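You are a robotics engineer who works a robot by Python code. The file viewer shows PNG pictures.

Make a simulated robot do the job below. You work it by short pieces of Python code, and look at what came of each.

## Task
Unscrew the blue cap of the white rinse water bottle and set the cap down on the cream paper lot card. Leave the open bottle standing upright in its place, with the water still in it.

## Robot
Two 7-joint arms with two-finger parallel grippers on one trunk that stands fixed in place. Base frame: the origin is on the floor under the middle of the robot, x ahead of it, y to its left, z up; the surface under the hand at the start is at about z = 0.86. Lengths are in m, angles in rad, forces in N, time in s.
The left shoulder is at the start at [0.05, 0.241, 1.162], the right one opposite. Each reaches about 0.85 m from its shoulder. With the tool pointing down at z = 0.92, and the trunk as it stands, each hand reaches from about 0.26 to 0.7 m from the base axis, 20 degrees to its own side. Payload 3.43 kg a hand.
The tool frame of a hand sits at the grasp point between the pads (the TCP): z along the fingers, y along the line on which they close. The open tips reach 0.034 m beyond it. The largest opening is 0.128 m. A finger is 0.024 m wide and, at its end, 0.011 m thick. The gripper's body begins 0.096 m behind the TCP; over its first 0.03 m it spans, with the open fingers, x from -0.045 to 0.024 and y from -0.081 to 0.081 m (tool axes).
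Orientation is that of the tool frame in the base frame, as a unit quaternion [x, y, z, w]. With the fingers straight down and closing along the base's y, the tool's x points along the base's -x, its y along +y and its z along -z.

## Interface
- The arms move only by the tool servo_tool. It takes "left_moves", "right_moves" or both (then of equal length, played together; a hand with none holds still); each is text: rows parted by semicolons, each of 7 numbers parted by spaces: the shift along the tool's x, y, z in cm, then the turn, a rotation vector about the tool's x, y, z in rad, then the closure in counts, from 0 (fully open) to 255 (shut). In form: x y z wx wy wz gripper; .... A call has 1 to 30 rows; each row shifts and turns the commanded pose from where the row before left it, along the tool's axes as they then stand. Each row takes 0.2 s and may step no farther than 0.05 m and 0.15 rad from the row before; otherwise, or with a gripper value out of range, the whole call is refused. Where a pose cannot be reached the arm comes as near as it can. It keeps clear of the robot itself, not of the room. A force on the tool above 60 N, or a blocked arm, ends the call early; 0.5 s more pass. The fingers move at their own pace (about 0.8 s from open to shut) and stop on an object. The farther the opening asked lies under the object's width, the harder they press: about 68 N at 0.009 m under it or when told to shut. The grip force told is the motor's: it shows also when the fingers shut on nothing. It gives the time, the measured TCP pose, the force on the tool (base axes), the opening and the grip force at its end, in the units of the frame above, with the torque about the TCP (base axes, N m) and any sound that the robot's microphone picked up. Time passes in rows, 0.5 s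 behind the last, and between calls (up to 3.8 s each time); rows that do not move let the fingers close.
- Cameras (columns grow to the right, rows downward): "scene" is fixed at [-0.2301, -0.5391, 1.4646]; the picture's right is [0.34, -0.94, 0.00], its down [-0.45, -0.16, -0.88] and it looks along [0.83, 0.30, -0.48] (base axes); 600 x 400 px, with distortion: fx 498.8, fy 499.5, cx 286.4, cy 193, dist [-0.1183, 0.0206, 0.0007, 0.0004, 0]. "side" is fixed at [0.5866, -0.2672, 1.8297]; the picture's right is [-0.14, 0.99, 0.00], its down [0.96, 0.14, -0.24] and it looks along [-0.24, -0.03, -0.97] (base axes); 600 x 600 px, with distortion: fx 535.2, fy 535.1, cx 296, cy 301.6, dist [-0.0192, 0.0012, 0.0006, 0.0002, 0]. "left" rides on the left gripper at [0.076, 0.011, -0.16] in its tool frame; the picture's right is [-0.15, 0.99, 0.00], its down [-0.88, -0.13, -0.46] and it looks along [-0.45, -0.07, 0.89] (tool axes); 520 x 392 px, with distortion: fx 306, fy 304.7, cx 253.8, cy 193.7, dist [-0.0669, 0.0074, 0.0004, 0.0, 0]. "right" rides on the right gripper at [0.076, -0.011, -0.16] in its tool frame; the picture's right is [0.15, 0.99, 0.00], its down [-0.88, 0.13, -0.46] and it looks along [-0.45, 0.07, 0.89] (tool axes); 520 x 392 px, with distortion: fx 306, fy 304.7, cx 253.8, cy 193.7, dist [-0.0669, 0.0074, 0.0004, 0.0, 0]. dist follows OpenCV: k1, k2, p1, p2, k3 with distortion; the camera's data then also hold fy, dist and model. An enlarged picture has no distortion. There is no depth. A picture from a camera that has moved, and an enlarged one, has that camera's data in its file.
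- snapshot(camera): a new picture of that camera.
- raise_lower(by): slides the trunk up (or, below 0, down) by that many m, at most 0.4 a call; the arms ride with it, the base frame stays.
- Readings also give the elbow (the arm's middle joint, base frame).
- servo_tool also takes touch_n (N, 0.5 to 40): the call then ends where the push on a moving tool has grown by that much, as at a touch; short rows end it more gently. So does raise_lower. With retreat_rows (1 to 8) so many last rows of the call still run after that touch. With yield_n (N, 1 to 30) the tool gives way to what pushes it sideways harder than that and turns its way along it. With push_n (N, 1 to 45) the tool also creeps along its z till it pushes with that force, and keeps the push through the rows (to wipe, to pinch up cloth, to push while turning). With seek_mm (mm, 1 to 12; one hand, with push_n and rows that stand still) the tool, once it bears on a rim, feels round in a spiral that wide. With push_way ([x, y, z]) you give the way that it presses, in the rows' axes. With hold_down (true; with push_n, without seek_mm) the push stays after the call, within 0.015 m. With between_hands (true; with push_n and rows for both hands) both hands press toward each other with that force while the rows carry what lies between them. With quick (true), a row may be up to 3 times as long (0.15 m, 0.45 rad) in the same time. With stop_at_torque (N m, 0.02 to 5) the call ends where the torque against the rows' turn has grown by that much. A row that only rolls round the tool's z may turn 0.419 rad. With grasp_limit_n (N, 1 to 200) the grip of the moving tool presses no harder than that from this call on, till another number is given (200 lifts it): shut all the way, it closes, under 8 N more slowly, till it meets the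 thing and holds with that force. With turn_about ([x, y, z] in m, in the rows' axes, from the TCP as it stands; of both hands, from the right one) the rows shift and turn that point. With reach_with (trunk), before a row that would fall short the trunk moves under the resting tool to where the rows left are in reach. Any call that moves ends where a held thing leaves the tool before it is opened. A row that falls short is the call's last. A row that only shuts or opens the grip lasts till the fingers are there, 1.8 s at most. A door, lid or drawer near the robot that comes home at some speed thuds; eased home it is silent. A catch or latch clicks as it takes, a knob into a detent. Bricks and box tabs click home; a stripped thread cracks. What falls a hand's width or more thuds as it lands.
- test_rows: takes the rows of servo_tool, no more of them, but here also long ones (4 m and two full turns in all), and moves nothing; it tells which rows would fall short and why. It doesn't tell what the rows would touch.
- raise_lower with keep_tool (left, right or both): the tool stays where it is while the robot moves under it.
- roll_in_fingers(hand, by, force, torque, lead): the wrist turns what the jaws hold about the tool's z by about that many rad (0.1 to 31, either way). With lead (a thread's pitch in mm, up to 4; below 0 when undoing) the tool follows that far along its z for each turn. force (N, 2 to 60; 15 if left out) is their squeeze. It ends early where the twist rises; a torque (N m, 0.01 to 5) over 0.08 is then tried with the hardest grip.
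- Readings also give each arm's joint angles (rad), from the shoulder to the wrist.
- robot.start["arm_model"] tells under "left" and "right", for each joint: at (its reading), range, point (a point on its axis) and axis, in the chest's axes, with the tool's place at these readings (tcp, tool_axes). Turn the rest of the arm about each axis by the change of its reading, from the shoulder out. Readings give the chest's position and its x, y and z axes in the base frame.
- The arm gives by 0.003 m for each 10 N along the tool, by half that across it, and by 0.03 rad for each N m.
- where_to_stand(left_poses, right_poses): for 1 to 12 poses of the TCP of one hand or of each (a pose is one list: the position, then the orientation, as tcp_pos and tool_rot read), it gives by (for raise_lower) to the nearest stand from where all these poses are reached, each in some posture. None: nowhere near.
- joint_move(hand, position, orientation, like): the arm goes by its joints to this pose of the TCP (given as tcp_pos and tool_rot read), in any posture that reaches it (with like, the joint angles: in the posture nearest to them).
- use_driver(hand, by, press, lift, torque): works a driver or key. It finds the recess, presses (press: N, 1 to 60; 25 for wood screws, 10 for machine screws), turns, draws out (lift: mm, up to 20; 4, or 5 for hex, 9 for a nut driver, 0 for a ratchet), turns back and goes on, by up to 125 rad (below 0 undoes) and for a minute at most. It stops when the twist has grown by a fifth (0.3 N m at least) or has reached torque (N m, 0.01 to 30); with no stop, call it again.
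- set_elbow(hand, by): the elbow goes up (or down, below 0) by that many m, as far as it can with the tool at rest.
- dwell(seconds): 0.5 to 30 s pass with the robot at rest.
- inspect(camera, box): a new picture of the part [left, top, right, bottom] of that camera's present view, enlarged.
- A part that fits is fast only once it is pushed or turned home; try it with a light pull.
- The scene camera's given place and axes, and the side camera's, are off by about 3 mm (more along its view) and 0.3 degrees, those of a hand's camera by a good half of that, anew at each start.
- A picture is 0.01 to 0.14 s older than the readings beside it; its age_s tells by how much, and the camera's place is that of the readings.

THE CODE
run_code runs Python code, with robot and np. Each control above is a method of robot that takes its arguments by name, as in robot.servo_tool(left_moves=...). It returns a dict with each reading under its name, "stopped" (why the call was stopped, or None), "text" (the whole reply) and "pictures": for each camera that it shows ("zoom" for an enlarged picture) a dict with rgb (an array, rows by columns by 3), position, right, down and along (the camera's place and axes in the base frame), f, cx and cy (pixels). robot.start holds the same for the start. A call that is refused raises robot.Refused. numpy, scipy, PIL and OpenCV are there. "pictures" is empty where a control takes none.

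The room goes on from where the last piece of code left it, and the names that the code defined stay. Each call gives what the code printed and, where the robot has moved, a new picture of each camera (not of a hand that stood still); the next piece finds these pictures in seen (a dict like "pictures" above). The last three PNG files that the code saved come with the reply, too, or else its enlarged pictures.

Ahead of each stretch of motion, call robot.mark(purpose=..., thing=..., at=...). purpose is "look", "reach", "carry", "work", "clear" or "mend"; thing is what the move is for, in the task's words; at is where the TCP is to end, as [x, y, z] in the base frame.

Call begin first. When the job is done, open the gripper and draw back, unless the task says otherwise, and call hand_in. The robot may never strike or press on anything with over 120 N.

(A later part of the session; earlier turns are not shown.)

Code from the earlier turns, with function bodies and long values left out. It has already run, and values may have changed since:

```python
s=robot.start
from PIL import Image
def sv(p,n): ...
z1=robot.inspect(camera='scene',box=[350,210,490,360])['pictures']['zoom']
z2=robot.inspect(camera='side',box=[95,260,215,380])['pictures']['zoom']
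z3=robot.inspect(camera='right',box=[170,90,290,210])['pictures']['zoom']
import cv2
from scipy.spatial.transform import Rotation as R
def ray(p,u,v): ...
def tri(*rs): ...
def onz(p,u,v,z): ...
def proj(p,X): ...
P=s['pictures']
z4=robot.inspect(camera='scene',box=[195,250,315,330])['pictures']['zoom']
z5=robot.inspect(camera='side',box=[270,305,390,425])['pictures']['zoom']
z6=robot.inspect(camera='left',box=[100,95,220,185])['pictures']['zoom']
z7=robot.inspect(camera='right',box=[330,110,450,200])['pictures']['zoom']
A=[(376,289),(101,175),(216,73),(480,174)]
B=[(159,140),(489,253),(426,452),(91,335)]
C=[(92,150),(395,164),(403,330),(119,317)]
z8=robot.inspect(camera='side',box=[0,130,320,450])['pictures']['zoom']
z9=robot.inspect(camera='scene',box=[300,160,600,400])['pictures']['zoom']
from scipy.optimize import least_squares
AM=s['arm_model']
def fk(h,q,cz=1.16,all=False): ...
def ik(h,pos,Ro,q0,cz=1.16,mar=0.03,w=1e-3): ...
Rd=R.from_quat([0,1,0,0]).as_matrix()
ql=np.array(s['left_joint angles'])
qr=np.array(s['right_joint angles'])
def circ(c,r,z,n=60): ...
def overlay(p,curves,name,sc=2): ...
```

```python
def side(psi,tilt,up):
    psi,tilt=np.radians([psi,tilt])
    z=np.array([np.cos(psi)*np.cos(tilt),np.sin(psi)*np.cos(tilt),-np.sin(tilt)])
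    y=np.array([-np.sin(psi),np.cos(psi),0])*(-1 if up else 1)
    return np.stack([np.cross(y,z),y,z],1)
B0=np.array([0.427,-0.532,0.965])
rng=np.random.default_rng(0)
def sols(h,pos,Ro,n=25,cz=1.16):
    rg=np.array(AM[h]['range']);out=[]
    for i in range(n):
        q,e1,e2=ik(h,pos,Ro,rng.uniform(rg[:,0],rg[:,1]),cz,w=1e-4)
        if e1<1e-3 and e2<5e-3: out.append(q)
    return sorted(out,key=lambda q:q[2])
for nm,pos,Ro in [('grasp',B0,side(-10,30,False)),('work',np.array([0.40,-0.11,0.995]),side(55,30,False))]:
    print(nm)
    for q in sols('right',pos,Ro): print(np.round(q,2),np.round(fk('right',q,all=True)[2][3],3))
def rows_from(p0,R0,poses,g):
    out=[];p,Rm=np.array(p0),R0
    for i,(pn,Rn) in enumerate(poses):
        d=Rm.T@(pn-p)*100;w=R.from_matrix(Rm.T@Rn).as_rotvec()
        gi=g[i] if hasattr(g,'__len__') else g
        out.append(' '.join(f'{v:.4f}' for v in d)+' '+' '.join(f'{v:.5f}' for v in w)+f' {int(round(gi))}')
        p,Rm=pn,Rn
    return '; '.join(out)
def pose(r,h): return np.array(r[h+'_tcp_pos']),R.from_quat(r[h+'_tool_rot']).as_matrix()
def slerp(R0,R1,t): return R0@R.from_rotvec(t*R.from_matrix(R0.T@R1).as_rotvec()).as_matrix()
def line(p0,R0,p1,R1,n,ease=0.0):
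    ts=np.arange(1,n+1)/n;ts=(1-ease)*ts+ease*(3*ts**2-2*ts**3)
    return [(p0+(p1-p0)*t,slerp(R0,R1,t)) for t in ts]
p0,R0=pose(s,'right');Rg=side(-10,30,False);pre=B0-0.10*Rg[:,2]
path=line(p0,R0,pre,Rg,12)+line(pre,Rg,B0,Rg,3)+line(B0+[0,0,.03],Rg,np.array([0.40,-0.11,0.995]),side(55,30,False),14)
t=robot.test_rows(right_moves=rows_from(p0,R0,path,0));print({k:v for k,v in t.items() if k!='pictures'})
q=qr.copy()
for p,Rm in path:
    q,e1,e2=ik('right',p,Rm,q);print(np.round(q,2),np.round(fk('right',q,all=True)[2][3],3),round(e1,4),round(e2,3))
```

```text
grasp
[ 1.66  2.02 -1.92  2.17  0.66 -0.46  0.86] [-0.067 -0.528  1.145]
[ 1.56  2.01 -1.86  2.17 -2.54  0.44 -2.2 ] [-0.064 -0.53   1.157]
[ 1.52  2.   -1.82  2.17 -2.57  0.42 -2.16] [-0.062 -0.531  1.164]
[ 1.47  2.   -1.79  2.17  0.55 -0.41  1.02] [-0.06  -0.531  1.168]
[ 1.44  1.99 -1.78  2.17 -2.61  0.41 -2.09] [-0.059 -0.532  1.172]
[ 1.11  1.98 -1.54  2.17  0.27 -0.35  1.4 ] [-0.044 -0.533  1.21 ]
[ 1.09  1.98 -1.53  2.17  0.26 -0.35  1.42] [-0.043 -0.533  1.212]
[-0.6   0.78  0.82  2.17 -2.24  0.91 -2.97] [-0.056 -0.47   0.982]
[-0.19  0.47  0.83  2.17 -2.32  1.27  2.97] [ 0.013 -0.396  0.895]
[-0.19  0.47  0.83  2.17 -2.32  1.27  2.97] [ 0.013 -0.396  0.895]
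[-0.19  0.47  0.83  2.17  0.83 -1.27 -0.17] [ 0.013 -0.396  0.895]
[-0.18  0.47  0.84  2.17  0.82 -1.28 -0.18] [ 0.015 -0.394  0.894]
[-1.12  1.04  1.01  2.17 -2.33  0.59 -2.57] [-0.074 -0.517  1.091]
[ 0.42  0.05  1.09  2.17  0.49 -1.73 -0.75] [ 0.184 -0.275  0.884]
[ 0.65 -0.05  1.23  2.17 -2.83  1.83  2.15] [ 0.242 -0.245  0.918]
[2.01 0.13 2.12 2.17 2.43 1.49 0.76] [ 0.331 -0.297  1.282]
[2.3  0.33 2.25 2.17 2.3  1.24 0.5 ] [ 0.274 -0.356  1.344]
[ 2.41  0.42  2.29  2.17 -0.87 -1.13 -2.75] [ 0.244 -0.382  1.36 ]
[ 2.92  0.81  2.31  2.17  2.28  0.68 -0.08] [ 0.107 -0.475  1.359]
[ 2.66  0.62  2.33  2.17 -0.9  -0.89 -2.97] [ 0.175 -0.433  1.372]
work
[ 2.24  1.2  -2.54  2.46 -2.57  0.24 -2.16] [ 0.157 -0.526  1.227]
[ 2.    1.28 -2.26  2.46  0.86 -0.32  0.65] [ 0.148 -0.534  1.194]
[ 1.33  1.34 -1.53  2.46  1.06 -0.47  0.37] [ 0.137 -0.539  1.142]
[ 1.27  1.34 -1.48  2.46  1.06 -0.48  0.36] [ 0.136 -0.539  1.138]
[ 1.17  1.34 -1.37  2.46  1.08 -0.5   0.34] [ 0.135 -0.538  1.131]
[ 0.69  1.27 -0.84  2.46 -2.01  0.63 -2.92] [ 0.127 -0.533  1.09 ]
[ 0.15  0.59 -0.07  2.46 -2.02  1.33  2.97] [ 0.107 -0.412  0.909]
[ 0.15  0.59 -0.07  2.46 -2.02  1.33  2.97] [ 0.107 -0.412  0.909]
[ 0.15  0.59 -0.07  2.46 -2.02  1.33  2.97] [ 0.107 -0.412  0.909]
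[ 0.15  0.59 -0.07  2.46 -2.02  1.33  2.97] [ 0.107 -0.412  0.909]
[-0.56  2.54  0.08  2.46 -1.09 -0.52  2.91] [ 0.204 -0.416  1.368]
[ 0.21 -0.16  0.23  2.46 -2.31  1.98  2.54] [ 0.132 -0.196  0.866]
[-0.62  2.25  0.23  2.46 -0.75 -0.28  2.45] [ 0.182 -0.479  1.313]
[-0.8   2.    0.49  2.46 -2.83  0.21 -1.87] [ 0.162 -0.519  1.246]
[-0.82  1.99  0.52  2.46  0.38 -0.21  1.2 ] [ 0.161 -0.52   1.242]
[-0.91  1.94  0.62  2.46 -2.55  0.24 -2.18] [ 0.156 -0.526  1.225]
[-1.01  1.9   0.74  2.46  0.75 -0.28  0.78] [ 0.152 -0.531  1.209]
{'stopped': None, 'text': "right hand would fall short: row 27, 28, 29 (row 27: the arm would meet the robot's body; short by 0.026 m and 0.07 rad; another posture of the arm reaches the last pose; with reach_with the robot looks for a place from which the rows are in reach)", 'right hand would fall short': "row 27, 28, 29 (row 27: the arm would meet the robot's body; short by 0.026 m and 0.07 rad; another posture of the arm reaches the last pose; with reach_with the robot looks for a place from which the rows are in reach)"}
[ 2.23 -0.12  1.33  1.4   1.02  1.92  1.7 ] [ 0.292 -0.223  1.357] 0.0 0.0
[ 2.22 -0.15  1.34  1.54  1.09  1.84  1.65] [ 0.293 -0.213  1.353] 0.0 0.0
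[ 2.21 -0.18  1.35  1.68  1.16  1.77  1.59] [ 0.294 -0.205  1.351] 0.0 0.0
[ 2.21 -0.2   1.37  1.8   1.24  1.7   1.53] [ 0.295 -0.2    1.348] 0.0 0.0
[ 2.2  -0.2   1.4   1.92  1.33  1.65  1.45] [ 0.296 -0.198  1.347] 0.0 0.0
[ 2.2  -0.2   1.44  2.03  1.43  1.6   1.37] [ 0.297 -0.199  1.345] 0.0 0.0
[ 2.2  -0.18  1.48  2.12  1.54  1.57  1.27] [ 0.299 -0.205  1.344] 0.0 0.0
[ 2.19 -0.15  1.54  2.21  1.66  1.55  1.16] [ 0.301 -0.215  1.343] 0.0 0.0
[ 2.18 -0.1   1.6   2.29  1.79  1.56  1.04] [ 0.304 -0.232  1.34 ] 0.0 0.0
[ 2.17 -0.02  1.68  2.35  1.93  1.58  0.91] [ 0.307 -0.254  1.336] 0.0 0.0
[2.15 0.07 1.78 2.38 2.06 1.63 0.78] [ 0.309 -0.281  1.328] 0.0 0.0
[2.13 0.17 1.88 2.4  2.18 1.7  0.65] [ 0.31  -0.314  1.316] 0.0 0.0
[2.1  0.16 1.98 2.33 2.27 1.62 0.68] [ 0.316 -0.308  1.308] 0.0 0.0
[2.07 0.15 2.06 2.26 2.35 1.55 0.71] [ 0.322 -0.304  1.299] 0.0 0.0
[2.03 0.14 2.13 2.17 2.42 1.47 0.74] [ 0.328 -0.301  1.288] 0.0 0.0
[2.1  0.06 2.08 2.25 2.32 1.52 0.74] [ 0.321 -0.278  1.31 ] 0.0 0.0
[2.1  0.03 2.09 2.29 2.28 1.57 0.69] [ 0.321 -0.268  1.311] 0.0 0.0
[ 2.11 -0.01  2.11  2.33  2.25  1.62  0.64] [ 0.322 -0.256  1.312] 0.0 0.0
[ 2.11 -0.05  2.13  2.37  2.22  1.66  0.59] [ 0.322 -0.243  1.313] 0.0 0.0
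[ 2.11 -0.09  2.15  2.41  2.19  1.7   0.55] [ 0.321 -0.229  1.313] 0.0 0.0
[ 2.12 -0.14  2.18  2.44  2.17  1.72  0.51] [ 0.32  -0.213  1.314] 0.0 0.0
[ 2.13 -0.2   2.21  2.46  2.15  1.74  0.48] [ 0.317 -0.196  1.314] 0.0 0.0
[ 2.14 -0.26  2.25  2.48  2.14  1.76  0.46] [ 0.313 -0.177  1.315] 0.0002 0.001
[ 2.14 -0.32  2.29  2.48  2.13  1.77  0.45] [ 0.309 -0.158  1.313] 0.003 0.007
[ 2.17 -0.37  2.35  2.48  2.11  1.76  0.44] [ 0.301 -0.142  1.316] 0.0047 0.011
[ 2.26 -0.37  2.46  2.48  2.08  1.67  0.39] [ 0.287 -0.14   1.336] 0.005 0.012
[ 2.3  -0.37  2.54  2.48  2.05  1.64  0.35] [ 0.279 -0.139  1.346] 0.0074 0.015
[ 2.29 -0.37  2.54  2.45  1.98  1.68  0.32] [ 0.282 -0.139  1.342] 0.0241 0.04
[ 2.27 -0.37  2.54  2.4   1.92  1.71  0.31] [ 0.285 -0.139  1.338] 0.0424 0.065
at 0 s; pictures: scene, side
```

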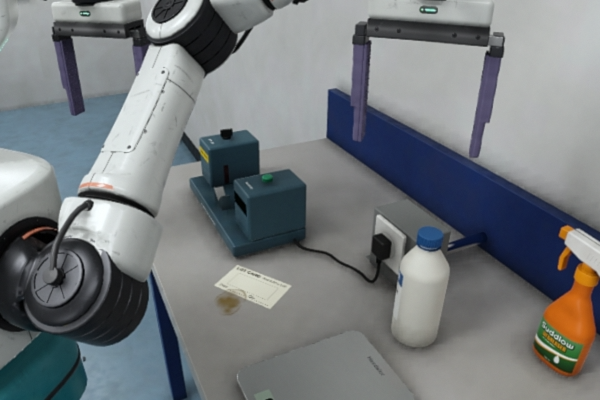

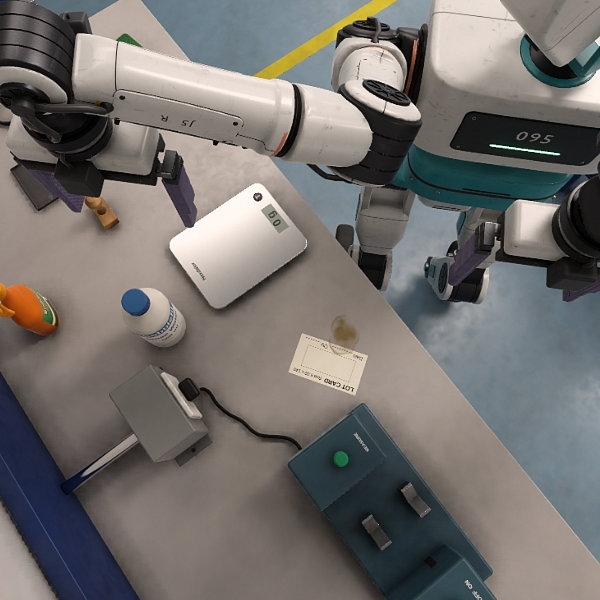

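```python
B0=np.array([0.427,-0.532,0.96]);Rg=side(5,25,False)
def jpath(h,qa,qb,n=21):
    T=[fk(h,qa+(qb-qa)*t,all=True) for t in np.linspace(0,1,n)]
    ps=np.array([t[0] for t in T]);el=np.array([t[2][3] for t in T])
    d=ps[-1]-ps[0];L=np.linalg.norm(d);d/=L
    tt=np.clip((ps-ps[0])@d,0,L)
    return ps,el,np.linalg.norm(ps-ps[0]-tt[:,None]*d,axis=1).max(),np.linalg.norm(np.diff(ps,axis=0),axis=1).sum()
for pos,tilt in [((0.34,-0.54,1.16),60),((0.34,-0.54,1.16),45),((0.33,-0.54,1.05),30)]:
    print(pos,tilt)
    for q in sols('right',np.array(pos),side(5,tilt,False),n=50):
        if -0.5<q[4]<2.0 and q[2]<1.2:
            ps,el,dev,L=jpath('right',qr,q)
            print(np.round(q,2),np.round(el[-1],2),'dev %.2f len %.2f minz %.2f elz %.2f'%(dev,L,ps[:,2].min(),el[:,2].min()))
for xy in [(0.40,-0.11),(0.40,-0.09),(0.42,-0.08),(0.38,-0.12)]:
    print(xy,robot.where_to_stand(left_poses=[[*xy,1.11,0,1,0,0],[*xy,1.16,0,1,0,0]])['text'],ik('left',np.array([*xy,1.11]),Rd,ql))
```

```text
(0.34, -0.54, 1.16) 60
[ 2.78  1.76 -1.86  1.81  1.59 -1.97  0.01] [ 0.04 -0.55  1.12] dev 0.73 len 2.13 minz 1.16 elz 1.12
[ 1.89  1.77 -1.12  1.81  1.72 -1.8  -0.  ] [ 0.01 -0.55  1.16] dev 0.62 len 1.91 minz 1.16 elz 1.16
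[ 1.66  1.8  -0.94  1.81  1.76 -1.74 -0.01] [-0.01 -0.55  1.17] dev 0.60 len 1.86 minz 1.16 elz 1.17
[ 0.48  2.54 -0.68  1.81 -0.49  0.98  2.58] [-0.05 -0.43  1.39] dev 0.44 len 1.46 minz 1.16 elz 1.16
[ 0.48  2.54 -0.68  1.81 -0.49  0.98  2.58] [-0.05 -0.43  1.39] dev 0.44 len 1.46 minz 1.16 elz 1.16
[ 0.48  2.54 -0.68  1.81 -0.49  0.98  2.58] [-0.05 -0.43  1.39] dev 0.44 len 1.46 minz 1.16 elz 1.16
[ 0.49  2.53 -0.67  1.81 -0.5   0.98  2.59] [-0.05 -0.43  1.39] dev 0.44 len 1.46 minz 1.16 elz 1.16
[ 0.49  2.53 -0.67  1.81 -0.5   0.98  2.59] [-0.05 -0.43  1.39] dev 0.44 len 1.46 minz 1.16 elz 1.16
[ 1.09  1.99 -0.61  1.81  1.96 -1.49 -0.09] [-0.05 -0.53  1.23] dev 0.55 len 1.78 minz 1.16 elz 1.17
(0.34, -0.54, 1.16) 45
[ 2.34  1.95 -1.46  1.95  1.67 -1.65 -0.05] [-0.02 -0.54  1.1 ] dev 0.69 len 2.01 minz 1.16 elz 1.10
[ 2.27  1.95 -1.42  1.95  1.69 -1.63 -0.05] [-0.03 -0.54  1.1 ] dev 0.68 len 2.00 minz 1.16 elz 1.10
[ 1.63  2.05 -1.03  1.95  1.88 -1.35 -0.11] [-0.08 -0.52  1.16] dev 0.61 len 1.89 minz 1.16 elz 1.16
[ 1.46  2.1  -0.95  1.95  1.96 -1.25 -0.15] [-0.09 -0.52  1.19] dev 0.60 len 1.87 minz 1.16 elz 1.18
[ 1.38  2.13 -0.92  1.95  2.   -1.2  -0.17] [-0.1  -0.51  1.2 ] dev 0.59 len 1.86 minz 1.16 elz 1.18
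[ 0.01  1.14  1.15  1.95  1.46 -1.98 -0.05] [ 0.06 -0.53  1.05] dev 0.41 len 1.20 minz 1.14 elz 1.00
[ 0.    1.14  1.15  1.95  1.46 -1.97 -0.05] [ 0.06 -0.53  1.05] dev 0.41 len 1.20 minz 1.14 elz 1.00
[-0.    1.14  1.16  1.95  1.46 -1.97 -0.05] [ 0.06 -0.53  1.05] dev 0.41 len 1.20 minz 1.14 elz 1.00
(0.33, -0.54, 1.05) 30
[ 2.55  2.46 -1.79  2.15  1.55 -1.35 -0.37] [-0.07 -0.45  0.97] dev 0.71 len 2.14 minz 1.05 elz 0.97
[ 2.49  2.45 -1.77  2.15  1.57 -1.3  -0.36] [-0.08 -0.45  0.98] dev 0.71 len 2.13 minz 1.05 elz 0.98
[ 2.26  2.42 -1.73  2.15  1.67 -1.12 -0.37] [-0.12 -0.46  1.02] dev 0.68 len 2.10 minz 1.05 elz 1.02
[ 0.68  2.47 -1.35  2.15  0.62  0.42  1.12] [-0.09 -0.45  1.34] dev 0.48 len 1.73 minz 1.05 elz 1.17
[ 0.61  2.48 -1.34  2.15  0.73  0.45  1.02] [-0.08 -0.45  1.36] dev 0.47 len 1.72 minz 1.05 elz 1.16
[ 0.55  2.49 -1.33  2.15  0.83  0.48  0.94] [-0.07 -0.44  1.36] dev 0.47 len 1.71 minz 1.05 elz 1.16
[ 0.43  2.52 -1.31  2.15  0.99  0.57  0.81] [-0.05 -0.44  1.38] dev 0.46 len 1.69 minz 1.05 elz 1.16
[ 0.37  2.53 -1.31  2.15  1.06  0.61  0.76] [-0.03 -0.43  1.39] dev 0.45 len 1.68 minz 1.05 elz 1.15
[ 0.36  2.54 -1.31  2.15  1.08  0.62  0.75] [-0.03 -0.43  1.39] dev 0.45 len 1.68 minz 1.05 elz 1.15
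[ 0.36  2.54 -1.31  2.15  1.08  0.62  0.75] [-0.03 -0.43  1.39] dev 0.45 len 1.68 minz 1.05 elz 1.15
[ 0.36  2.54 -1.31  2.15  1.08  0.62  0.75] [-0.03 -0.43  1.39] dev 0.45 len 1.68 minz 1.05 elz 1.15
(0.4, -0.11) by: 0.0 (array([ 2.0436, -0.1455, -1.5565,  1.183 ,  2.0271, -1.6922,  1.3602]), np.float64(1.2047812000288763e-06), np.float64(9.829480181209009e-07))
(0.4, -0.09) by: 0.0 (array([ 2.0407, -0.0763, -1.5531,  1.2652,  2.0257, -1.6891,  1.3733]), np.float64(1.1029333989437326e-06), np.float64(2.8109932299137137e-06))
(0.42, -0.08) by: 0.0 (array([ 2.0273, -0.0627, -1.5647,  1.2182,  2.009 , -1.7024,  1.3117]), np.float64(1.080633643935918e-06), np.float64(1.7055819761079047e-06))
(0.38, -0.12) by: 0.0 (array([ 2.0585, -0.163 , -1.5449,  1.2225,  2.0438, -1.6789,  1.418 ]), np.float64(1.137849056585663e-06), np.float64(2.110140760780516e-06))
at 0 s; pictures: scene, side
```

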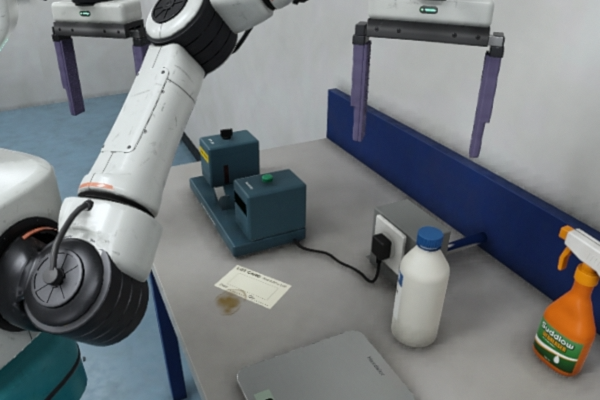

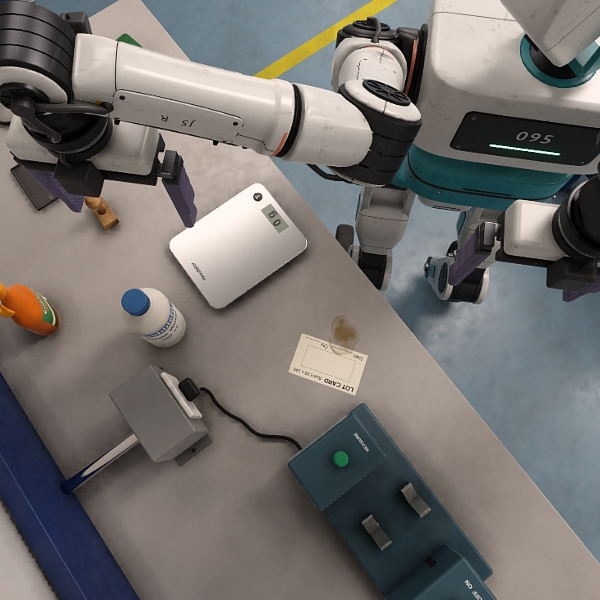

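```python
import time
from scipy.optimize import minimize
def fkb(h,Q,cz=1.16):
    m=AM[h];Q=np.atleast_2d(Q);n=len(Q);Rm=np.tile(np.eye(3),(n,1,1));t=np.zeros((n,3));pts=[]
    for i in range(7):
        a=np.array(m['axis'][i]);a=a/np.linalg.norm(a);p=np.array(m['point'][i])
        pts.append(Rm@p+t)
        K=np.array([[0,-a[2],a[1]],[a[2],0,-a[0]],[-a[1],a[0],0]]);th=(Q[:,i]-m['at'][i])[:,None,None]
        Ri=np.eye(3)+np.sin(th)*K+(1-np.cos(th))*(K@K)
        t=np.einsum('nij,nj->ni',Rm,p-Ri@p)+t;Rm=Rm@Ri
    o=np.array([0,0,cz+0.0023])
    return Rm@np.array(m['tcp'])+t+o,Rm@np.array(m['tool_axes']).T,np.stack(pts,1)+o
def fk(h,q,cz=1.16,all=False):
    a,b,c=fkb(h,q,cz);return (a[0],b[0],c[0]) if all else (a[0],b[0])
def jpath(h,qa,qb,n=21):
    ps,Rs,pts=fkb(h,qa+(qb-qa)*np.linspace(0,1,n)[:,None]);el=pts[:,3]
    d=ps[-1]-ps[0];L=np.linalg.norm(d);d=d/L
    tt=np.clip((ps-ps[0])@d,0,L)
    return ps,el,np.linalg.norm(ps-ps[0]-tt[:,None]*d,axis=1).max(),np.linalg.norm(np.diff(ps,axis=0),axis=1).sum()
def swivel(q):
    pts=fkb('right',q)[2][0];S,E,W=pts[1],pts[3],pts[5]
    a=(W-S)/np.linalg.norm(W-S);dn=np.array([0,0,-1.])+a*a[2];dn/=np.linalg.norm(dn);out=np.cross(a,[0,0,1.]);out/=np.linalg.norm(out)
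    return np.degrees(np.arctan2((E-S)@out,(E-S)@dn))
print('start swivel',swivel(qr))
rg=np.array(AM['right']['range'])
Rg=side(5,22,True);B0=np.array([0.427,-0.532,0.965]);pre=B0-0.09*Rg[:,2]
t0=time.time()
for sw in [20,45,70]:
  res=[]
  for k in range(6):
    def cost(q):
        ps,el,dev,L=jpath('right',qr,q,15);p,Rm=fk('right',q)
        ang=np.linalg.norm(R.from_matrix(Rm.T@Rg).as_rotvec())
        return L+1.2*np.linalg.norm(p-pre)+0.15*ang+200*max(0,dev-0.16)**2+200*max(0,1.03-el[:,2].min())**2+200*max(0,1.15-ps[:,2].min())**2+0.002*max(0,sw-swivel(q))**2+0.01*np.linalg.norm(q-qr)
    q0=np.array([[0.3,1.2,0.2,1.9,-1.5,1.4,0.3],[1.6,1.7,-1.0,1.5,-1.3,1.5,0.8]][k%2])+rng.normal(0,0.25,7)
    r=minimize(cost,q0,method='SLSQP',bounds=list(zip(rg[:,0]+0.12,rg[:,1]-0.12)),options=dict(maxiter=60))
    res.append((r.fun,r.x))
  for c,q in sorted(res,key=lambda a:a[0])[:3]:
    ps,el,dev,L=jpath('right',qr,q);p,Rm=fk('right',q)
    print(sw,'%.2f'%c,np.round(q,2),'tcp',np.round(p,2),'z',np.round(Rm[:,2],2),'x',np.round(Rm[:,0],2),'el',np.round(el[-1],2),'dev %.2f L %.2f elz %.2f sw %.0f'%(dev,L,el[:,2].min(),swivel(q)))
print(time.time()-t0)
```

```text
start swivel -101.85519605211165
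20 0.81 [-0.39  1.81 -1.18  0.18  1.35  1.89 -1.49] tcp [ 0.32 -0.75  1.19] z [ 0.89  0.38 -0.23] x [ 0.25 -0.01  0.97] el [ 0.08 -0.55  1.21] dev 0.09 L 0.36 elz 1.05 sw 180
20 0.82 [ 0.91  0.66  0.07  1.63  2.74  1.89 -0.11] tcp [ 0.48 -0.64  1.15] z [ 0.22 -0.82 -0.53] x [ 0.71 -0.24  0.66] el [ 0.26 -0.43  1.03] dev 0.10 L 0.33 elz 1.03 sw 19
20 0.83 [-0.47  1.72 -1.09  0.4   1.62  1.89 -1.71] tcp [ 0.31 -0.76  1.15] z [0.93 0.35 0.12] x [-0.08 -0.15  0.99] el [ 0.07 -0.55  1.18] dev 0.09 L 0.37 elz 1.04 sw 180
45 0.79 [-0.48  1.68 -1.1   0.15  1.44  1.89 -1.39] tcp [ 0.3  -0.77  1.15] z [ 0.92  0.36 -0.11] x [ 0.2  -0.22  0.96] el [ 0.07 -0.55  1.17] dev 0.06 L 0.35 elz 1.03 sw 180
45 0.80 [-0.56  1.76 -0.99  0.22  1.33  1.89 -1.55] tcp [ 0.32 -0.75  1.15] z [ 0.89  0.42 -0.2 ] x [ 0.24 -0.05  0.97] el [ 0.08 -0.55  1.19] dev 0.10 L 0.38 elz 1.03 sw 179
45 0.80 [-0.49  1.79 -1.07  0.2   1.27  1.89 -1.56] tcp [ 0.32 -0.75  1.15] z [ 0.87  0.41 -0.28] x [0.3  0.01 0.95] el [ 0.08 -0.55  1.2 ] dev 0.10 L 0.38 elz 1.04 sw 180
70 0.78 [-0.52  1.71 -1.05  0.16  1.39  1.89 -1.52] tcp [ 0.31 -0.76  1.15] z [ 0.91  0.38 -0.17] x [ 0.21 -0.07  0.97] el [ 0.07 -0.55  1.18] dev 0.07 L 0.35 elz 1.03 sw 180
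70 0.78 [-0.52  1.7  -1.06  0.15  1.41  1.89 -1.62] tcp [ 0.3  -0.76  1.15] z [ 0.91  0.38 -0.15] x [0.16 0.02 0.99] el [ 0.07 -0.55  1.18] dev 0.07 L 0.35 elz 1.03 sw 180
70 0.79 [-0.57  1.72 -1.01  0.15  1.37  1.89 -1.53] tcp [ 0.31 -0.76  1.15] z [ 0.9   0.39 -0.19] x [ 0.22 -0.05  0.97] el [ 0.07 -0.55  1.18] dev 0.08 L 0.36 elz 1.03 sw 180
5.995866060256958
at 0 s; pictures: none, as the robot has not moved
```

```python
t0=time.time()
for sw,q5m in [(25,-0.7),(45,-1.0),(70,-1.0)]:
  res=[]
  for k in range(8):
    def cost(q):
        ps,el,dev,L=jpath('right',qr,q,15);p,Rm=fk('right',q)
        ang=np.linalg.norm(R.from_matrix(Rm.T@Rg).as_rotvec())
        return L+1.2*np.linalg.norm(p-pre)+0.15*ang+200*max(0,dev-0.16)**2+200*max(0,1.04-el[:,2].min())**2+200*max(0,1.15-ps[:,2].min())**2+0.002*max(0,sw-swivel(q))**2+0.01*np.linalg.norm(q-qr)
    q0=np.array([[0.3,1.2,0.2,1.9,-1.5,1.4,0.3],[1.6,1.7,-1.0,1.5,-1.3,1.5,0.8],[-0.5,1.2,1.2,1.9,-1.5,1.4,0.3]][k%3])+rng.normal(0,0.2,7)
    lo=rg[:,0]+0.12;hi=rg[:,1]-0.12;hi[4]=q5m;lo[3]=0.8
    r=minimize(cost,np.clip(q0,lo,hi),method='SLSQP',bounds=list(zip(lo,hi)),options=dict(maxiter=80))
    res.append((r.fun,r.x))
  for c,q in sorted(res,key=lambda a:a[0])[:3]:
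    ps,el,dev,L=jpath('right',qr,q);p,Rm=fk('right',q)
    print(sw,'%.2f'%c,np.round(q,2),'tcp',np.round(p,2),'z',np.round(Rm[:,2],2),'x',np.round(Rm[:,0],2),'el',np.round(el[-1],2),'dev %.2f L %.2f elz %.2f sw %.0f'%(dev,L,el[:,2].min(),swivel(q)))
for nm,pos,Ro in [('pre',pre,Rg),('grasp',B0,Rg),('work',np.array([0.40,-0.11,0.995]),side(70,22,True))]:
    print(nm)
    for q in sorted(sols('right',pos,Ro,n=50),key=swivel):
        if 20<swivel(q)<130: print(np.round(q,2),np.round(fk('right',q,all=True)[2][3],3),round(swivel(q)),'dev %.2f L %.2f'%jpath('right',qr,q)[2:])
print(time.time()-t0)
```

```text
32 -0.64  1.22] z [0.65 0.71 0.28] x [-0.11 -0.28  0.95] el [ 0.07 -0.53  1.06] dev 0.18 L 0.54 elz 1.02 sw 22
25 1.23 [ 0.56  0.95  0.43  0.8  -0.7   1.89 -1.12] tcp [ 0.44 -0.53  1.15] z [0.4  0.85 0.34] x [-0.05 -0.34  0.94] el [ 0.16 -0.5   1.02] dev 0.18 L 0.61 elz 1.02 sw 24
45 1.43 [-0.53  1.68  1.41  0.8  -2.35  1.89 -0.77] tcp [ 0.24 -0.83  1.16] z [ 0.1  -0.35 -0.93] x [ 0.97 -0.16  0.17] el [ 0.08 -0.55  1.21] dev 0.18 L 0.72 elz 1.03 sw 43
45 1.43 [-0.53  1.68  1.41  0.8  -2.35  1.89 -0.77] tcp [ 0.24 -0.83  1.16] z [ 0.1  -0.35 -0.93] x [ 0.97 -0.16  0.17] el [ 0.08 -0.55  1.21] dev 0.18 L 0.72 elz 1.03 sw 43
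45 1.53 [ 0.88  2.3  -0.04  0.8  -1.    1.89 -0.67] tcp [ 0.12 -0.67  1.42] z [ 0.83 -0.1  -0.56] x [0.56 0.02 0.83] el [-0.1  -0.47  1.31] dev 0.17 L 0.83 elz 1.17 sw 44
70 1.67 [-0.64  1.83  1.18  0.8  -2.41  1.89 -0.51] tcp [ 0.26 -0.83  1.18] z [-0.23 -0.52 -0.82] x [ 0.93 -0.37 -0.03] el [ 0.11 -0.54  1.24] dev 0.19 L 0.79 elz 1.04 sw 67
70 1.67 [-0.64  1.83  1.18  0.8  -2.41  1.89 -0.5 ] tcp [ 0.26 -0.83  1.18] z [-0.23 -0.52 -0.82] x [ 0.93 -0.37 -0.03] el [ 0.11 -0.54  1.24] dev 0.19 L 0.79 elz 1.04 sw 67
70 1.67 [-0.64  1.83  1.18  0.8  -2.41  1.89 -0.5 ] tcp [ 0.26 -0.83  1.18] z [-0.23 -0.52 -0.82] x [ 0.93 -0.37 -0.03] el [ 0.11 -0.54  1.24] dev 0.19 L 0.79 elz 1.04 sw 67
pre
[-0.36  0.43  1.22  2.11  1.44 -1.34  2.53] [-0.04  -0.387  0.903] 28 dev 0.32 L 0.89
[-0.36  0.43  1.22  2.11  1.44 -1.34  2.53] [-0.041 -0.388  0.904] 29 dev 0.32 L 0.89
[-0.43  0.45  1.21  2.11 -1.67  1.27 -0.61] [-0.056 -0.394  0.913] 33 dev 0.21 L 0.77
[-0.46  0.46  1.21  2.11  1.49 -1.24  2.54] [-0.064 -0.397  0.919] 35 dev 0.33 L 0.91
[-0.49  0.48  1.21  2.11 -1.63  1.21 -0.6 ] [-0.07  -0.4    0.924] 37 dev 0.22 L 0.77
[-0.49  0.48  1.21  2.11  1.51 -1.21  2.54] [-0.071 -0.4    0.924] 37 dev 0.33 L 0.92
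[-0.81  0.58  1.19  2.11 -1.47  0.91 -0.61] [-0.125 -0.427  0.985] 57 dev 0.23 L 0.80
[-0.88  0.6   1.19  2.11 -1.43  0.85 -0.62] [-0.133 -0.433  1.   ] 61 dev 0.24 L 0.81
[-0.88  0.61  1.19  2.11 -1.43  0.85 -0.62] [-0.133 -0.433  1.001] 61 dev 0.24 L 0.81
[ 2.26  2.54 -1.95  2.12 -1.43  0.84 -0.62] [-0.133 -0.433  1.001] 61 dev 0.53 L 1.71
[ 2.26  2.54 -1.95  2.11  1.71 -0.84  2.52] [-0.133 -0.433  1.001] 61 dev 0.67 L 2.12
[-1.06  0.66  1.21  2.11 -1.31  0.68 -0.67] [-0.15  -0.447  1.043] 71 dev 0.25 L 0.83
[-1.12  0.68  1.21  2.11  1.88 -0.64  2.45] [-0.153 -0.451  1.056] 75 dev 0.38 L 1.15
[-1.12  0.68  1.21  2.11 -1.26  0.64 -0.69] [-0.153 -0.451  1.057] 75 dev 0.25 L 0.84
[-1.12  0.68  1.21  2.11  1.88 -0.64  2.45] [-0.153 -0.451  1.057] 75 dev 0.38 L 1.15
[-1.12  0.68  1.21  2.11  1.88 -0.64  2.45] [-0.153 -0.451  1.057] 75 dev 0.38 L 1.15
[ 1.72  2.38 -1.87  2.11 -0.94  0.42 -0.91] [-0.159 -0.468  1.125] 91 dev 0.53 L 1.79
[ 1.62  2.36 -1.85  2.11 -0.78  0.36 -1.04] [-0.156 -0.473  1.146] 95 dev 0.52 L 1.80
[ 1.5   2.34 -1.82  2.11 -0.52  0.3  -1.26] [-0.151 -0.478  1.172] 101 dev 0.52 L 1.81
[ 1.5   2.34 -1.82  2.11 -0.52  0.3  -1.27] [-0.151 -0.478  1.172] 101 dev 0.52 L 1.81
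[ 1.46  2.33 -1.8   2.11 -0.42  0.29 -1.35] [-0.149 -0.479  1.179] 103 dev 0.52 L 1.81
[ 1.2   2.3  -1.72  2.11 -2.83 -0.28  1.13] [-0.13  -0.486  1.228] 115 dev 0.50 L 1.90
[ 1.13  2.29 -1.69  2.11  0.5   0.3  -2.18] [-0.122 -0.487  1.242] 118 dev 0.50 L 1.80
[ 1.07  2.29 -1.67  2.11  0.62  0.32 -2.29] [-0.116 -0.488  1.251] 121 dev 0.49 L 1.79
[ 0.89  2.28 -1.61  2.11 -2.22 -0.41  0.6 ] [-0.095 -0.49   1.28 ] 129 dev 0.48 L 1.88
[ 0.87  2.28 -1.6   2.11  0.95  0.42 -2.55] [-0.092 -0.49   1.282] 130 dev 0.47 L 1.74
grasp
[-0.16  0.43  0.96  1.99 -1.93  1.25 -0.63] [ 0.018 -0.386  0.889] 23 dev 0.20 L 0.88
[-0.27  0.51  0.92  1.99  1.28 -1.13  2.56] [-0.009 -0.406  0.906] 31 dev 0.32 L 0.93
[-0.31  0.53  0.91  1.99  1.3  -1.09  2.57] [-0.017 -0.412  0.912] 34 dev 0.32 L 0.94
[-0.31  0.53  0.91  1.99  1.3  -1.09  2.57] [-0.017 -0.412  0.912] 34 dev 0.32 L 0.94
[-0.42  0.61  0.89  1.99 -1.79  0.97 -0.53] [-0.038 -0.43   0.932] 42 dev 0.22 L 0.91
[-0.58  0.71  0.88  1.99  1.44 -0.8   2.64] [-0.063 -0.455  0.967] 54 dev 0.35 L 1.04
[-0.78  0.83  0.89  1.99 -1.6   0.61 -0.47] [-0.08  -0.48   1.013] 67 dev 0.24 L 0.96
[-0.91  0.89  0.92  1.99 -1.54  0.5  -0.47] [-0.086 -0.493  1.041] 74 dev 0.25 L 0.97
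[ 2.18  2.22 -2.21  1.99 -1.51  0.46 -0.48] [-0.087 -0.497  1.052] 77 dev 0.55 L 1.90
[-1.02  0.95  0.95  1.99 -1.47  0.41 -0.48] [-0.087 -0.502  1.065] 80 dev 0.26 L 0.99
[-1.12  0.99  0.98  1.99  1.74 -0.34  2.63] [-0.087 -0.509  1.084] 85 dev 0.41 L 1.29
[ 1.85  2.1  -2.09  1.99 -1.25  0.24 -0.6 ] [-0.084 -0.517  1.113] 92 dev 0.54 L 1.92
[ 1.79  2.09 -2.06  1.99 -1.18  0.21 -0.65] [-0.082 -0.52   1.123] 94 dev 0.53 L 1.92
[ 1.75  2.07 -2.04  1.99  2.04 -0.18  2.43] [-0.08  -0.521  1.13 ] 96 dev 0.56 L 1.98
[ 1.5   2.03 -1.9   1.99  2.83 -0.09  1.71] [-0.07  -0.528  1.164] 105 dev 0.51 L 1.87
[ 1.44  2.02 -1.87  1.99 -0.01  0.09 -1.72] [-0.067 -0.529  1.171] 106 dev 0.52 L 1.91
[ 1.22  2.   -1.73  1.99  0.88  0.14 -2.56] [-0.054 -0.532  1.197] 113 dev 0.49 L 1.86
[ 1.22  2.   -1.73  1.99 -2.25 -0.14  0.58] [-0.054 -0.532  1.198] 113 dev 0.49 L 1.91
[ 1.15  1.99 -1.69  1.99 -2.13 -0.16  0.47] [-0.05  -0.532  1.204] 115 dev 0.49 L 1.90
[ 1.09  1.99 -1.65  1.99 -2.04 -0.18  0.4 ] [-0.047 -0.532  1.21 ] 117 dev 0.48 L 1.90
[ 1.    1.99 -1.59  1.99  1.2   0.22 -2.82] [-0.041 -0.533  1.22 ] 119 dev 0.46 L 1.80
[ 0.81  1.99 -1.47  1.99  1.34  0.29 -2.91] [-0.027 -0.532  1.238] 125 dev 0.44 L 1.75
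[ 0.81  1.99 -1.47  1.99 -1.8  -0.29  0.22] [-0.027 -0.532  1.239] 125 dev 0.46 L 1.86
work
[ 0.12  0.51  0.04  2.26 -1.67  1.35 -0.6 ] [ 0.103 -0.393  0.896] 30 dev 0.25 L 1.03
[ 0.12  0.52  0.03  2.26  1.48 -1.34  2.54] [ 0.102 -0.396  0.898] 31 dev 0.28 L 1.42
[ 0.12  0.54  0.03  2.26  1.48 -1.32  2.54] [ 0.102 -0.4    0.9  ] 31 dev 0.28 L 1.42
[ 0.12  0.56  0.02  2.26 -1.65  1.3  -0.6 ] [ 0.101 -0.406  0.904] 33 dev 0.26 L 1.05
[ 0.12  0.62 -0.02  2.26  1.52 -1.23  2.55] [ 0.1   -0.422  0.915] 37 dev 0.29 L 1.45
[ 0.13  0.72 -0.07  2.26 -1.58  1.13 -0.59] [ 0.099 -0.445  0.933] 44 dev 0.27 L 1.11
[ 0.15  0.88 -0.17  2.26  1.64 -0.97  2.54] [ 0.1   -0.477  0.967] 53 dev 0.32 L 1.54
[ 0.22  1.04 -0.31  2.26 -1.41  0.8  -0.62] [ 0.104 -0.506  1.009] 64 dev 0.32 L 1.27
[ 0.48  1.24 -0.66  2.26 -1.24  0.57 -0.71] [ 0.115 -0.531  1.071] 79 dev 0.37 L 1.39
[ 0.53  1.26 -0.72  2.26 -1.22  0.55 -0.72] [ 0.117 -0.532  1.077] 80 dev 0.38 L 1.41
[ 0.59  1.28 -0.79  2.26  1.95 -0.52  2.4 ] [ 0.119 -0.534  1.085] 82 dev 0.40 L 1.72
[ 0.64  1.29 -0.85  2.26 -1.17  0.5  -0.76] [ 0.12  -0.535  1.091] 83 dev 0.40 L 1.44
[ 0.66  1.3  -0.88  2.26  1.98 -0.5   2.37] [ 0.12  -0.536  1.093] 84 dev 0.41 L 1.73
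[ 0.74  1.31 -0.97  2.26 -1.13  0.47 -0.79] [ 0.122 -0.537  1.1  ] 86 dev 0.41 L 1.47
[ 0.84  1.33 -1.08  2.26 -1.09  0.45 -0.82] [ 0.124 -0.538  1.108] 87 dev 0.43 L 1.49
[ 0.93  1.34 -1.18  2.26  2.09 -0.42  2.29] [ 0.126 -0.539  1.115] 89 dev 0.44 L 1.79
[ 1.02  1.35 -1.27  2.26  2.12 -0.41  2.27] [ 0.128 -0.539  1.121] 90 dev 0.46 L 1.80
[ 1.1   1.35 -1.37  2.26  2.16 -0.39  2.24] [ 0.129 -0.539  1.127] 91 dev 0.47 L 1.82
[ 1.12  1.35 -1.38  2.26  2.16 -0.39  2.23] [ 0.129 -0.539  1.128] 92 dev 0.47 L 1.82
[ 1.21  1.35 -1.49  2.26 -0.94  0.37 -0.94] [ 0.131 -0.54   1.134] 93 dev 0.48 L 1.57
[ 1.38  1.35 -1.67  2.26 -0.86  0.34 -1.01] [ 0.134 -0.54   1.144] 95 dev 0.50 L 1.60
[ 1.41  1.35 -1.7   2.26 -0.85  0.33 -1.02] [ 0.135 -0.54   1.146] 96 dev 0.51 L 1.60
[ 1.42  1.35 -1.71  2.26 -0.84  0.33 -1.02] [ 0.135 -0.54   1.146] 96 dev 0.51 L 1.60
[ 1.42  1.35 -1.71  2.26  2.3  -0.33  2.12] [ 0.135 -0.54   1.147] 96 dev 0.51 L 1.88
[ 1.76  1.33 -2.08  2.26 -0.61  0.28 -1.23] [ 0.142 -0.538  1.17 ] 101 dev 0.55 L 1.67
[ 1.96  1.29 -2.31  2.26  2.78 -0.25  1.68] [ 0.148 -0.535  1.188] 105 dev 0.59 L 2.00
[-1.12  1.87  0.76  2.26 -0.24  0.24 -1.57] [ 0.15  -0.533  1.195] 107 dev 0.40 L 1.67
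[-0.81  2.06  0.37  2.26  0.69  0.29 -2.42] [ 0.173 -0.512  1.253] 121 dev 0.43 L 1.81
35.873494386672974
at 0 s; pictures: none, as the robot has not moved
```

```python
t0=time.time();best={}
for sw,ez in [(30,1.0),(45,1.0),(60,1.0),(45,1.03),(60,1.03)]:
  res=[]
  for k in range(4):
    def cost(q):
        ps,el,dev,L=jpath('right',qr,q,15);p,Rm=fk('right',q)
        ang=np.linalg.norm(R.from_matrix(Rm.T@Rg).as_rotvec())
        return L+1.2*np.linalg.norm(p-pre)+0.4*ang**2+1000*max(0,dev-0.175)**2+1000*max(0,ez-el[:,2].min())**2+1000*max(0,1.17-ps[:,2].min())**2+0.002*max(0,sw-swivel(q))**2+0.01*np.linalg.norm(q-qr)
    q0=np.array([-0.5,1.2,1.2,1.9,-1.5,1.4,-0.3])+rng.normal(0,0.2,7)
    lo=rg[:,0]+0.15;hi=rg[:,1]-0.15;hi[4]=-0.8;lo[3]=1.2;hi[1]=1.45
    r=minimize(cost,np.clip(q0,lo,hi),method='SLSQP',bounds=list(zip(lo,hi)),options=dict(maxiter=80))
    res.append((r.fun,r.x))
  for c,q in sorted(res,key=lambda a:a[0])[:1]:
    best[sw,ez]=q
    ps,el,dev,L=jpath('right',qr,q);p,Rm=fk('right',q)
    print(sw,ez,'%.2f'%c,np.round(q,2),'tcp',np.round(p,2),'z',np.round(Rm[:,2],2),'x',np.round(Rm[:,0],2),'el',np.round(el[-1],2),'dev %.2f L %.2f elz %.2f sw %.0f'%(dev,L,el[:,2].min(),swivel(q)))
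    print(np.round(np.c_[ps,el][::4],2))
print(time.time()-t0)
```

```text
30 1.0 2.29 [ 0.56  0.81  0.43  1.2  -0.8   1.86 -0.81] tcp [ 0.44 -0.41  1.17] z [0.2  0.96 0.18] x [ 0.13 -0.21  0.97] el [ 0.18 -0.47  1.  ] dev 0.19 L 0.66 elz 1.00 sw 20
[[ 0.35 -0.5   1.26  0.29 -0.24  1.36]
 [ 0.24 -0.56  1.22  0.34 -0.29  1.27]
 [ 0.17 -0.55  1.28  0.34 -0.34  1.17]
 [ 0.21 -0.5   1.34  0.31 -0.39  1.09]
 [ 0.33 -0.44  1.32  0.25 -0.43  1.02]
 [ 0.44 -0.41  1.17  0.18 -0.47  1.  ]]
45 1.0 1.83 [ 2.82 -0.24  0.18  2.36 -0.8   1.86  2.85] tcp [-0.05 -0.09  1.21] z [ 0.37  0.71 -0.6 ] x [0.62 0.29 0.73] el [ 0.13 -0.17  1.45] dev 0.18 L 0.71 elz 1.36 sw 167
[[ 0.35 -0.5   1.26  0.29 -0.24  1.36]
 [ 0.19 -0.49  1.31  0.26 -0.23  1.39]
 [ 0.05 -0.42  1.31  0.23 -0.21  1.41]
 [-0.04 -0.31  1.29  0.2  -0.2   1.43]
 [-0.07 -0.19  1.24  0.16 -0.19  1.45]
 [-0.05 -0.09  1.21  0.13 -0.17  1.45]]
60 1.0 2.27 [-0.32  1.24  0.8   1.2  -0.8  -0.57 -1.43] tcp [ 0.34 -0.93  1.25] z [ 0.32 -0.86  0.4 ] x [-0.17  0.37  0.92] el [ 0.04 -0.54  1.07] dev 0.18 L 0.72 elz 0.99 sw 58
[[ 0.35 -0.5   1.26  0.29 -0.24  1.36]
 [ 0.22 -0.68  1.19  0.35 -0.32  1.22]
 [ 0.17 -0.78  1.3   0.31 -0.39  1.08]
 [ 0.28 -0.84  1.34  0.2  -0.46  1.  ]
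 [ 0.35 -0.91  1.26  0.09 -0.51  1.01]
 [ 0.34 -0.93  1.25  0.04 -0.54  1.07]]
45 1.03 2.42 [-0.3   1.45  1.38  1.26 -2.49  1.86 -0.59] tcp [ 0.23 -0.83  1.19] z [ 0.25 -0.56 -0.79] x [ 0.89 -0.18  0.42] el [ 0.05 -0.55  1.14] dev 0.19 L 0.79 elz 1.02 sw 31
[[ 0.35 -0.5   1.26  0.29 -0.24  1.36]
 [ 0.17 -0.56  1.19  0.34 -0.33  1.21]
 [ 0.15 -0.56  1.29  0.29 -0.42  1.08]
 [ 0.27 -0.6   1.29  0.18 -0.49  1.02]
 [ 0.31 -0.72  1.18  0.08 -0.53  1.06]
 [ 0.23 -0.83  1.19  0.05 -0.55  1.14]]
60 1.03 3.09 [ 2.66 -0.12  0.23  2.08 -2.62  1.86  0.46] tcp [-0.08 -0.16  1.66] z [0.14 0.53 0.84] x [-0.77 -0.47  0.43] el [ 0.18 -0.21  1.44] dev 0.15 L 0.83 elz 1.36 sw 180
[[ 0.35 -0.5   1.26  0.29 -0.24  1.36]
 [ 0.13 -0.48  1.33  0.27 -0.23  1.38]
 [-0.02 -0.34  1.42  0.25 -0.23  1.4 ]
 [-0.07 -0.2   1.51  0.22 -0.22  1.42]
 [-0.06 -0.13  1.6   0.2  -0.22  1.43]
 [-0.08 -0.16  1.66  0.18 -0.21  1.44]]
3.993415117263794
at 0 s; pictures: none, as the robot has not moved
```

```python
def segd(Pn,a,b):
    d=b-a;t=np.clip(np.sum((Pn-a)*d,-1)/np.sum(d*d,-1),0,1);return np.linalg.norm(Pn-a-t[...,None]*d,axis=-1)
qpre,_,_=ik('right',pre,Rg,np.array([-0.81,0.58,1.19,2.11,-1.47,0.91,-0.61]))
HP=np.array([[0,.07,.03],[0,-.07,.03],[0,.07,-.04],[0,-.07,-.04],[0,.09,-.12],[0,-.09,-.12],[0,0,-.12],[.08,0,-.16]])
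def evalpath(Qs,n=12):
    Q=np.vstack([Qs[0][None]]+[a+(b-a)*np.linspace(0,1,n+1)[1:,None] for a,b in zip(Qs[:-1],Qs[1:])])
    ps,Rs,pts=fkb('right',Q)
    L=np.linalg.norm(np.diff(ps,axis=0),axis=1).sum()
    tr=np.einsum('nij,nij->n',Rs[1:],Rs[:-1]);A=np.arccos(np.clip((tr-1)/2,-1,1)).sum()
    H=ps[:,None]+np.einsum('nij,kj->nki',Rs,HP)
    db=segd(H,np.array([.427,-.532,.86]),np.array([.427,-.532,1.03])).min(1)-0.038
    ds=segd(H,np.array([.44,-.77,.86]),np.array([.44,-.77,1.10])).min(1)-0.06
    du=segd(H,pts[:,1][:,None],pts[:,3][:,None]).min(1)
    return Q,ps,Rs,pts,L,A,db,ds,du
t0=time.time();plans={}
for nv in [1,2]:
    def cost(x):
        Qs=[qr]+list(x.reshape(nv,7))+[qpre]
        Q,ps,Rs,pts,L,A,db,ds,du=evalpath(Qs)
        pen=np.sum(np.maximum(0,1.01-pts[:,3,2]-np.clip((0.0-pts[:,3,0])*0.5,0,0.05))**2)+np.sum(np.maximum(0,0.05-db)**2)+np.sum(np.maximum(0,0.08-ds)**2)+np.sum(np.maximum(0,0.16-du)**2)+np.sum(np.maximum(0,0.99-ps[:,2])**2)
        return L+0.06*A+300*pen+0.02*sum(np.linalg.norm(b-a) for a,b in zip(Qs[:-1],Qs[1:]))
    res=[]
    for k in range(4):
        x0=np.concatenate([qr+(qpre-qr)*(i+1)/(nv+1)+[0,0.6,0,-0.2,0,0,0]+rng.normal(0,0.2,7) for i in range(nv)])
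        lo=np.tile(rg[:,0]+0.12,nv);hi=np.tile(rg[:,1]-0.12,nv)
        r=minimize(cost,np.clip(x0,lo,hi),method='SLSQP',bounds=list(zip(lo,hi)),options=dict(maxiter=120))
        res.append((r.fun,r.x))
    c,x=min(res,key=lambda a:a[0]);Qs=[qr]+list(x.reshape(nv,7))+[qpre];plans[nv]=Qs
    Q,ps,Rs,pts,L,A,db,ds,du=evalpath(Qs)
    print(nv,[round(a[0],2) for a in res],'L %.2f A %.2f'%(L,A),db.min(),ds.min(),du.min(),[round(jpath('right',a,b)[2],3) for a,b in zip(Qs[:-1],Qs[1:])]);print(np.round(Qs,2))
    print(np.round(np.c_[ps,Rs[:,:,2],pts[:,3]][::3],2))
print(time.time()-t0)
```

```text
1 [np.float64(1.38), np.float64(1.38), np.float64(1.38), np.float64(1.38)] L 0.95 A 4.51 0.04224745376943289 0.10460143454295956 0.1787869142171991 [np.float64(0.229), np.float64(0.045)]
[[ 2.24 -0.07  1.32  1.25  0.97  2.01  1.74]
 [-0.06  1.21  1.5   1.76 -1.38  1.89 -0.12]
 [-0.81  0.58  1.19  2.11 -1.47  0.91 -0.61]]
[[ 0.35 -0.5   1.26  0.    0.   -1.    0.29 -0.24  1.36]
 [ 0.15 -0.54  1.15 -0.81  0.37 -0.46  0.34 -0.34  1.19]
 [ 0.07 -0.51  1.24 -0.48  0.78  0.4   0.27 -0.42  1.05]
 [ 0.18 -0.5   1.31  0.51  0.79  0.35  0.14 -0.49  1.01]
 [ 0.29 -0.55  1.27  0.88  0.26 -0.39  0.05 -0.54  1.07]
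 [ 0.34 -0.55  1.2   0.89  0.25 -0.38  0.02 -0.52  1.03]
 [ 0.36 -0.55  1.13  0.9   0.23 -0.38 -0.02 -0.5   1.  ]
 [ 0.36 -0.54  1.06  0.91  0.17 -0.37 -0.07 -0.46  0.98]
 [ 0.34 -0.54  1.    0.92  0.08 -0.37 -0.12 -0.43  0.99]]
2 [np.float64(1.14), np.float64(1.16), np.float64(1.16), np.float64(1.14)] L 0.66 A 5.64 0.04745121709011035 0.07954503229928483 0.1801272003771573 [np.float64(0.064), np.float64(0.022), np.float64(0.023)]
[[ 2.24 -0.07  1.32  1.25  0.97  2.01  1.74]
 [ 1.18  0.68  0.6   0.74  0.45  1.89  0.39]
 [-0.58  1.24  1.21  1.   -0.54  1.89 -0.87]
 [-0.81  0.58  1.19  2.11 -1.47  0.91 -0.61]]
[[ 0.35 -0.5   1.26  0.    0.   -1.    0.29 -0.24  1.36]
 [ 0.3  -0.58  1.23 -0.42 -0.12 -0.9   0.33 -0.29  1.29]
 [ 0.24 -0.63  1.23 -0.8  -0.16 -0.57  0.34 -0.35  1.21]
 [ 0.21 -0.65  1.27 -0.99 -0.09 -0.06  0.32 -0.4   1.14]
 [ 0.23 -0.66  1.3  -0.88  0.05  0.48  0.27 -0.44  1.09]
 [ 0.22 -0.65  1.27 -0.49  0.35  0.8   0.2  -0.48  1.02]
 [ 0.24 -0.63  1.25  0.03  0.6   0.8   0.11 -0.5   1.01]
 [ 0.27 -0.61  1.22  0.45  0.76  0.46  0.04 -0.52  1.04]
 [ 0.3  -0.59  1.16  0.58  0.81 -0.06  0.01 -0.54  1.09]
 [ 0.33 -0.58  1.08  0.7   0.68 -0.23 -0.02 -0.52  1.05]
 [ 0.34 -0.57  1.02  0.78  0.5  -0.37 -0.06 -0.5   1.02]
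 [ 0.35 -0.56  0.99  0.86  0.29 -0.43 -0.09 -0.47  1.  ]
 [ 0.34 -0.54  1.    0.92  0.08 -0.37 -0.12 -0.43  0.99]]
2.1256473064422607
at 0 s; pictures: none, as the robot has not moved
```

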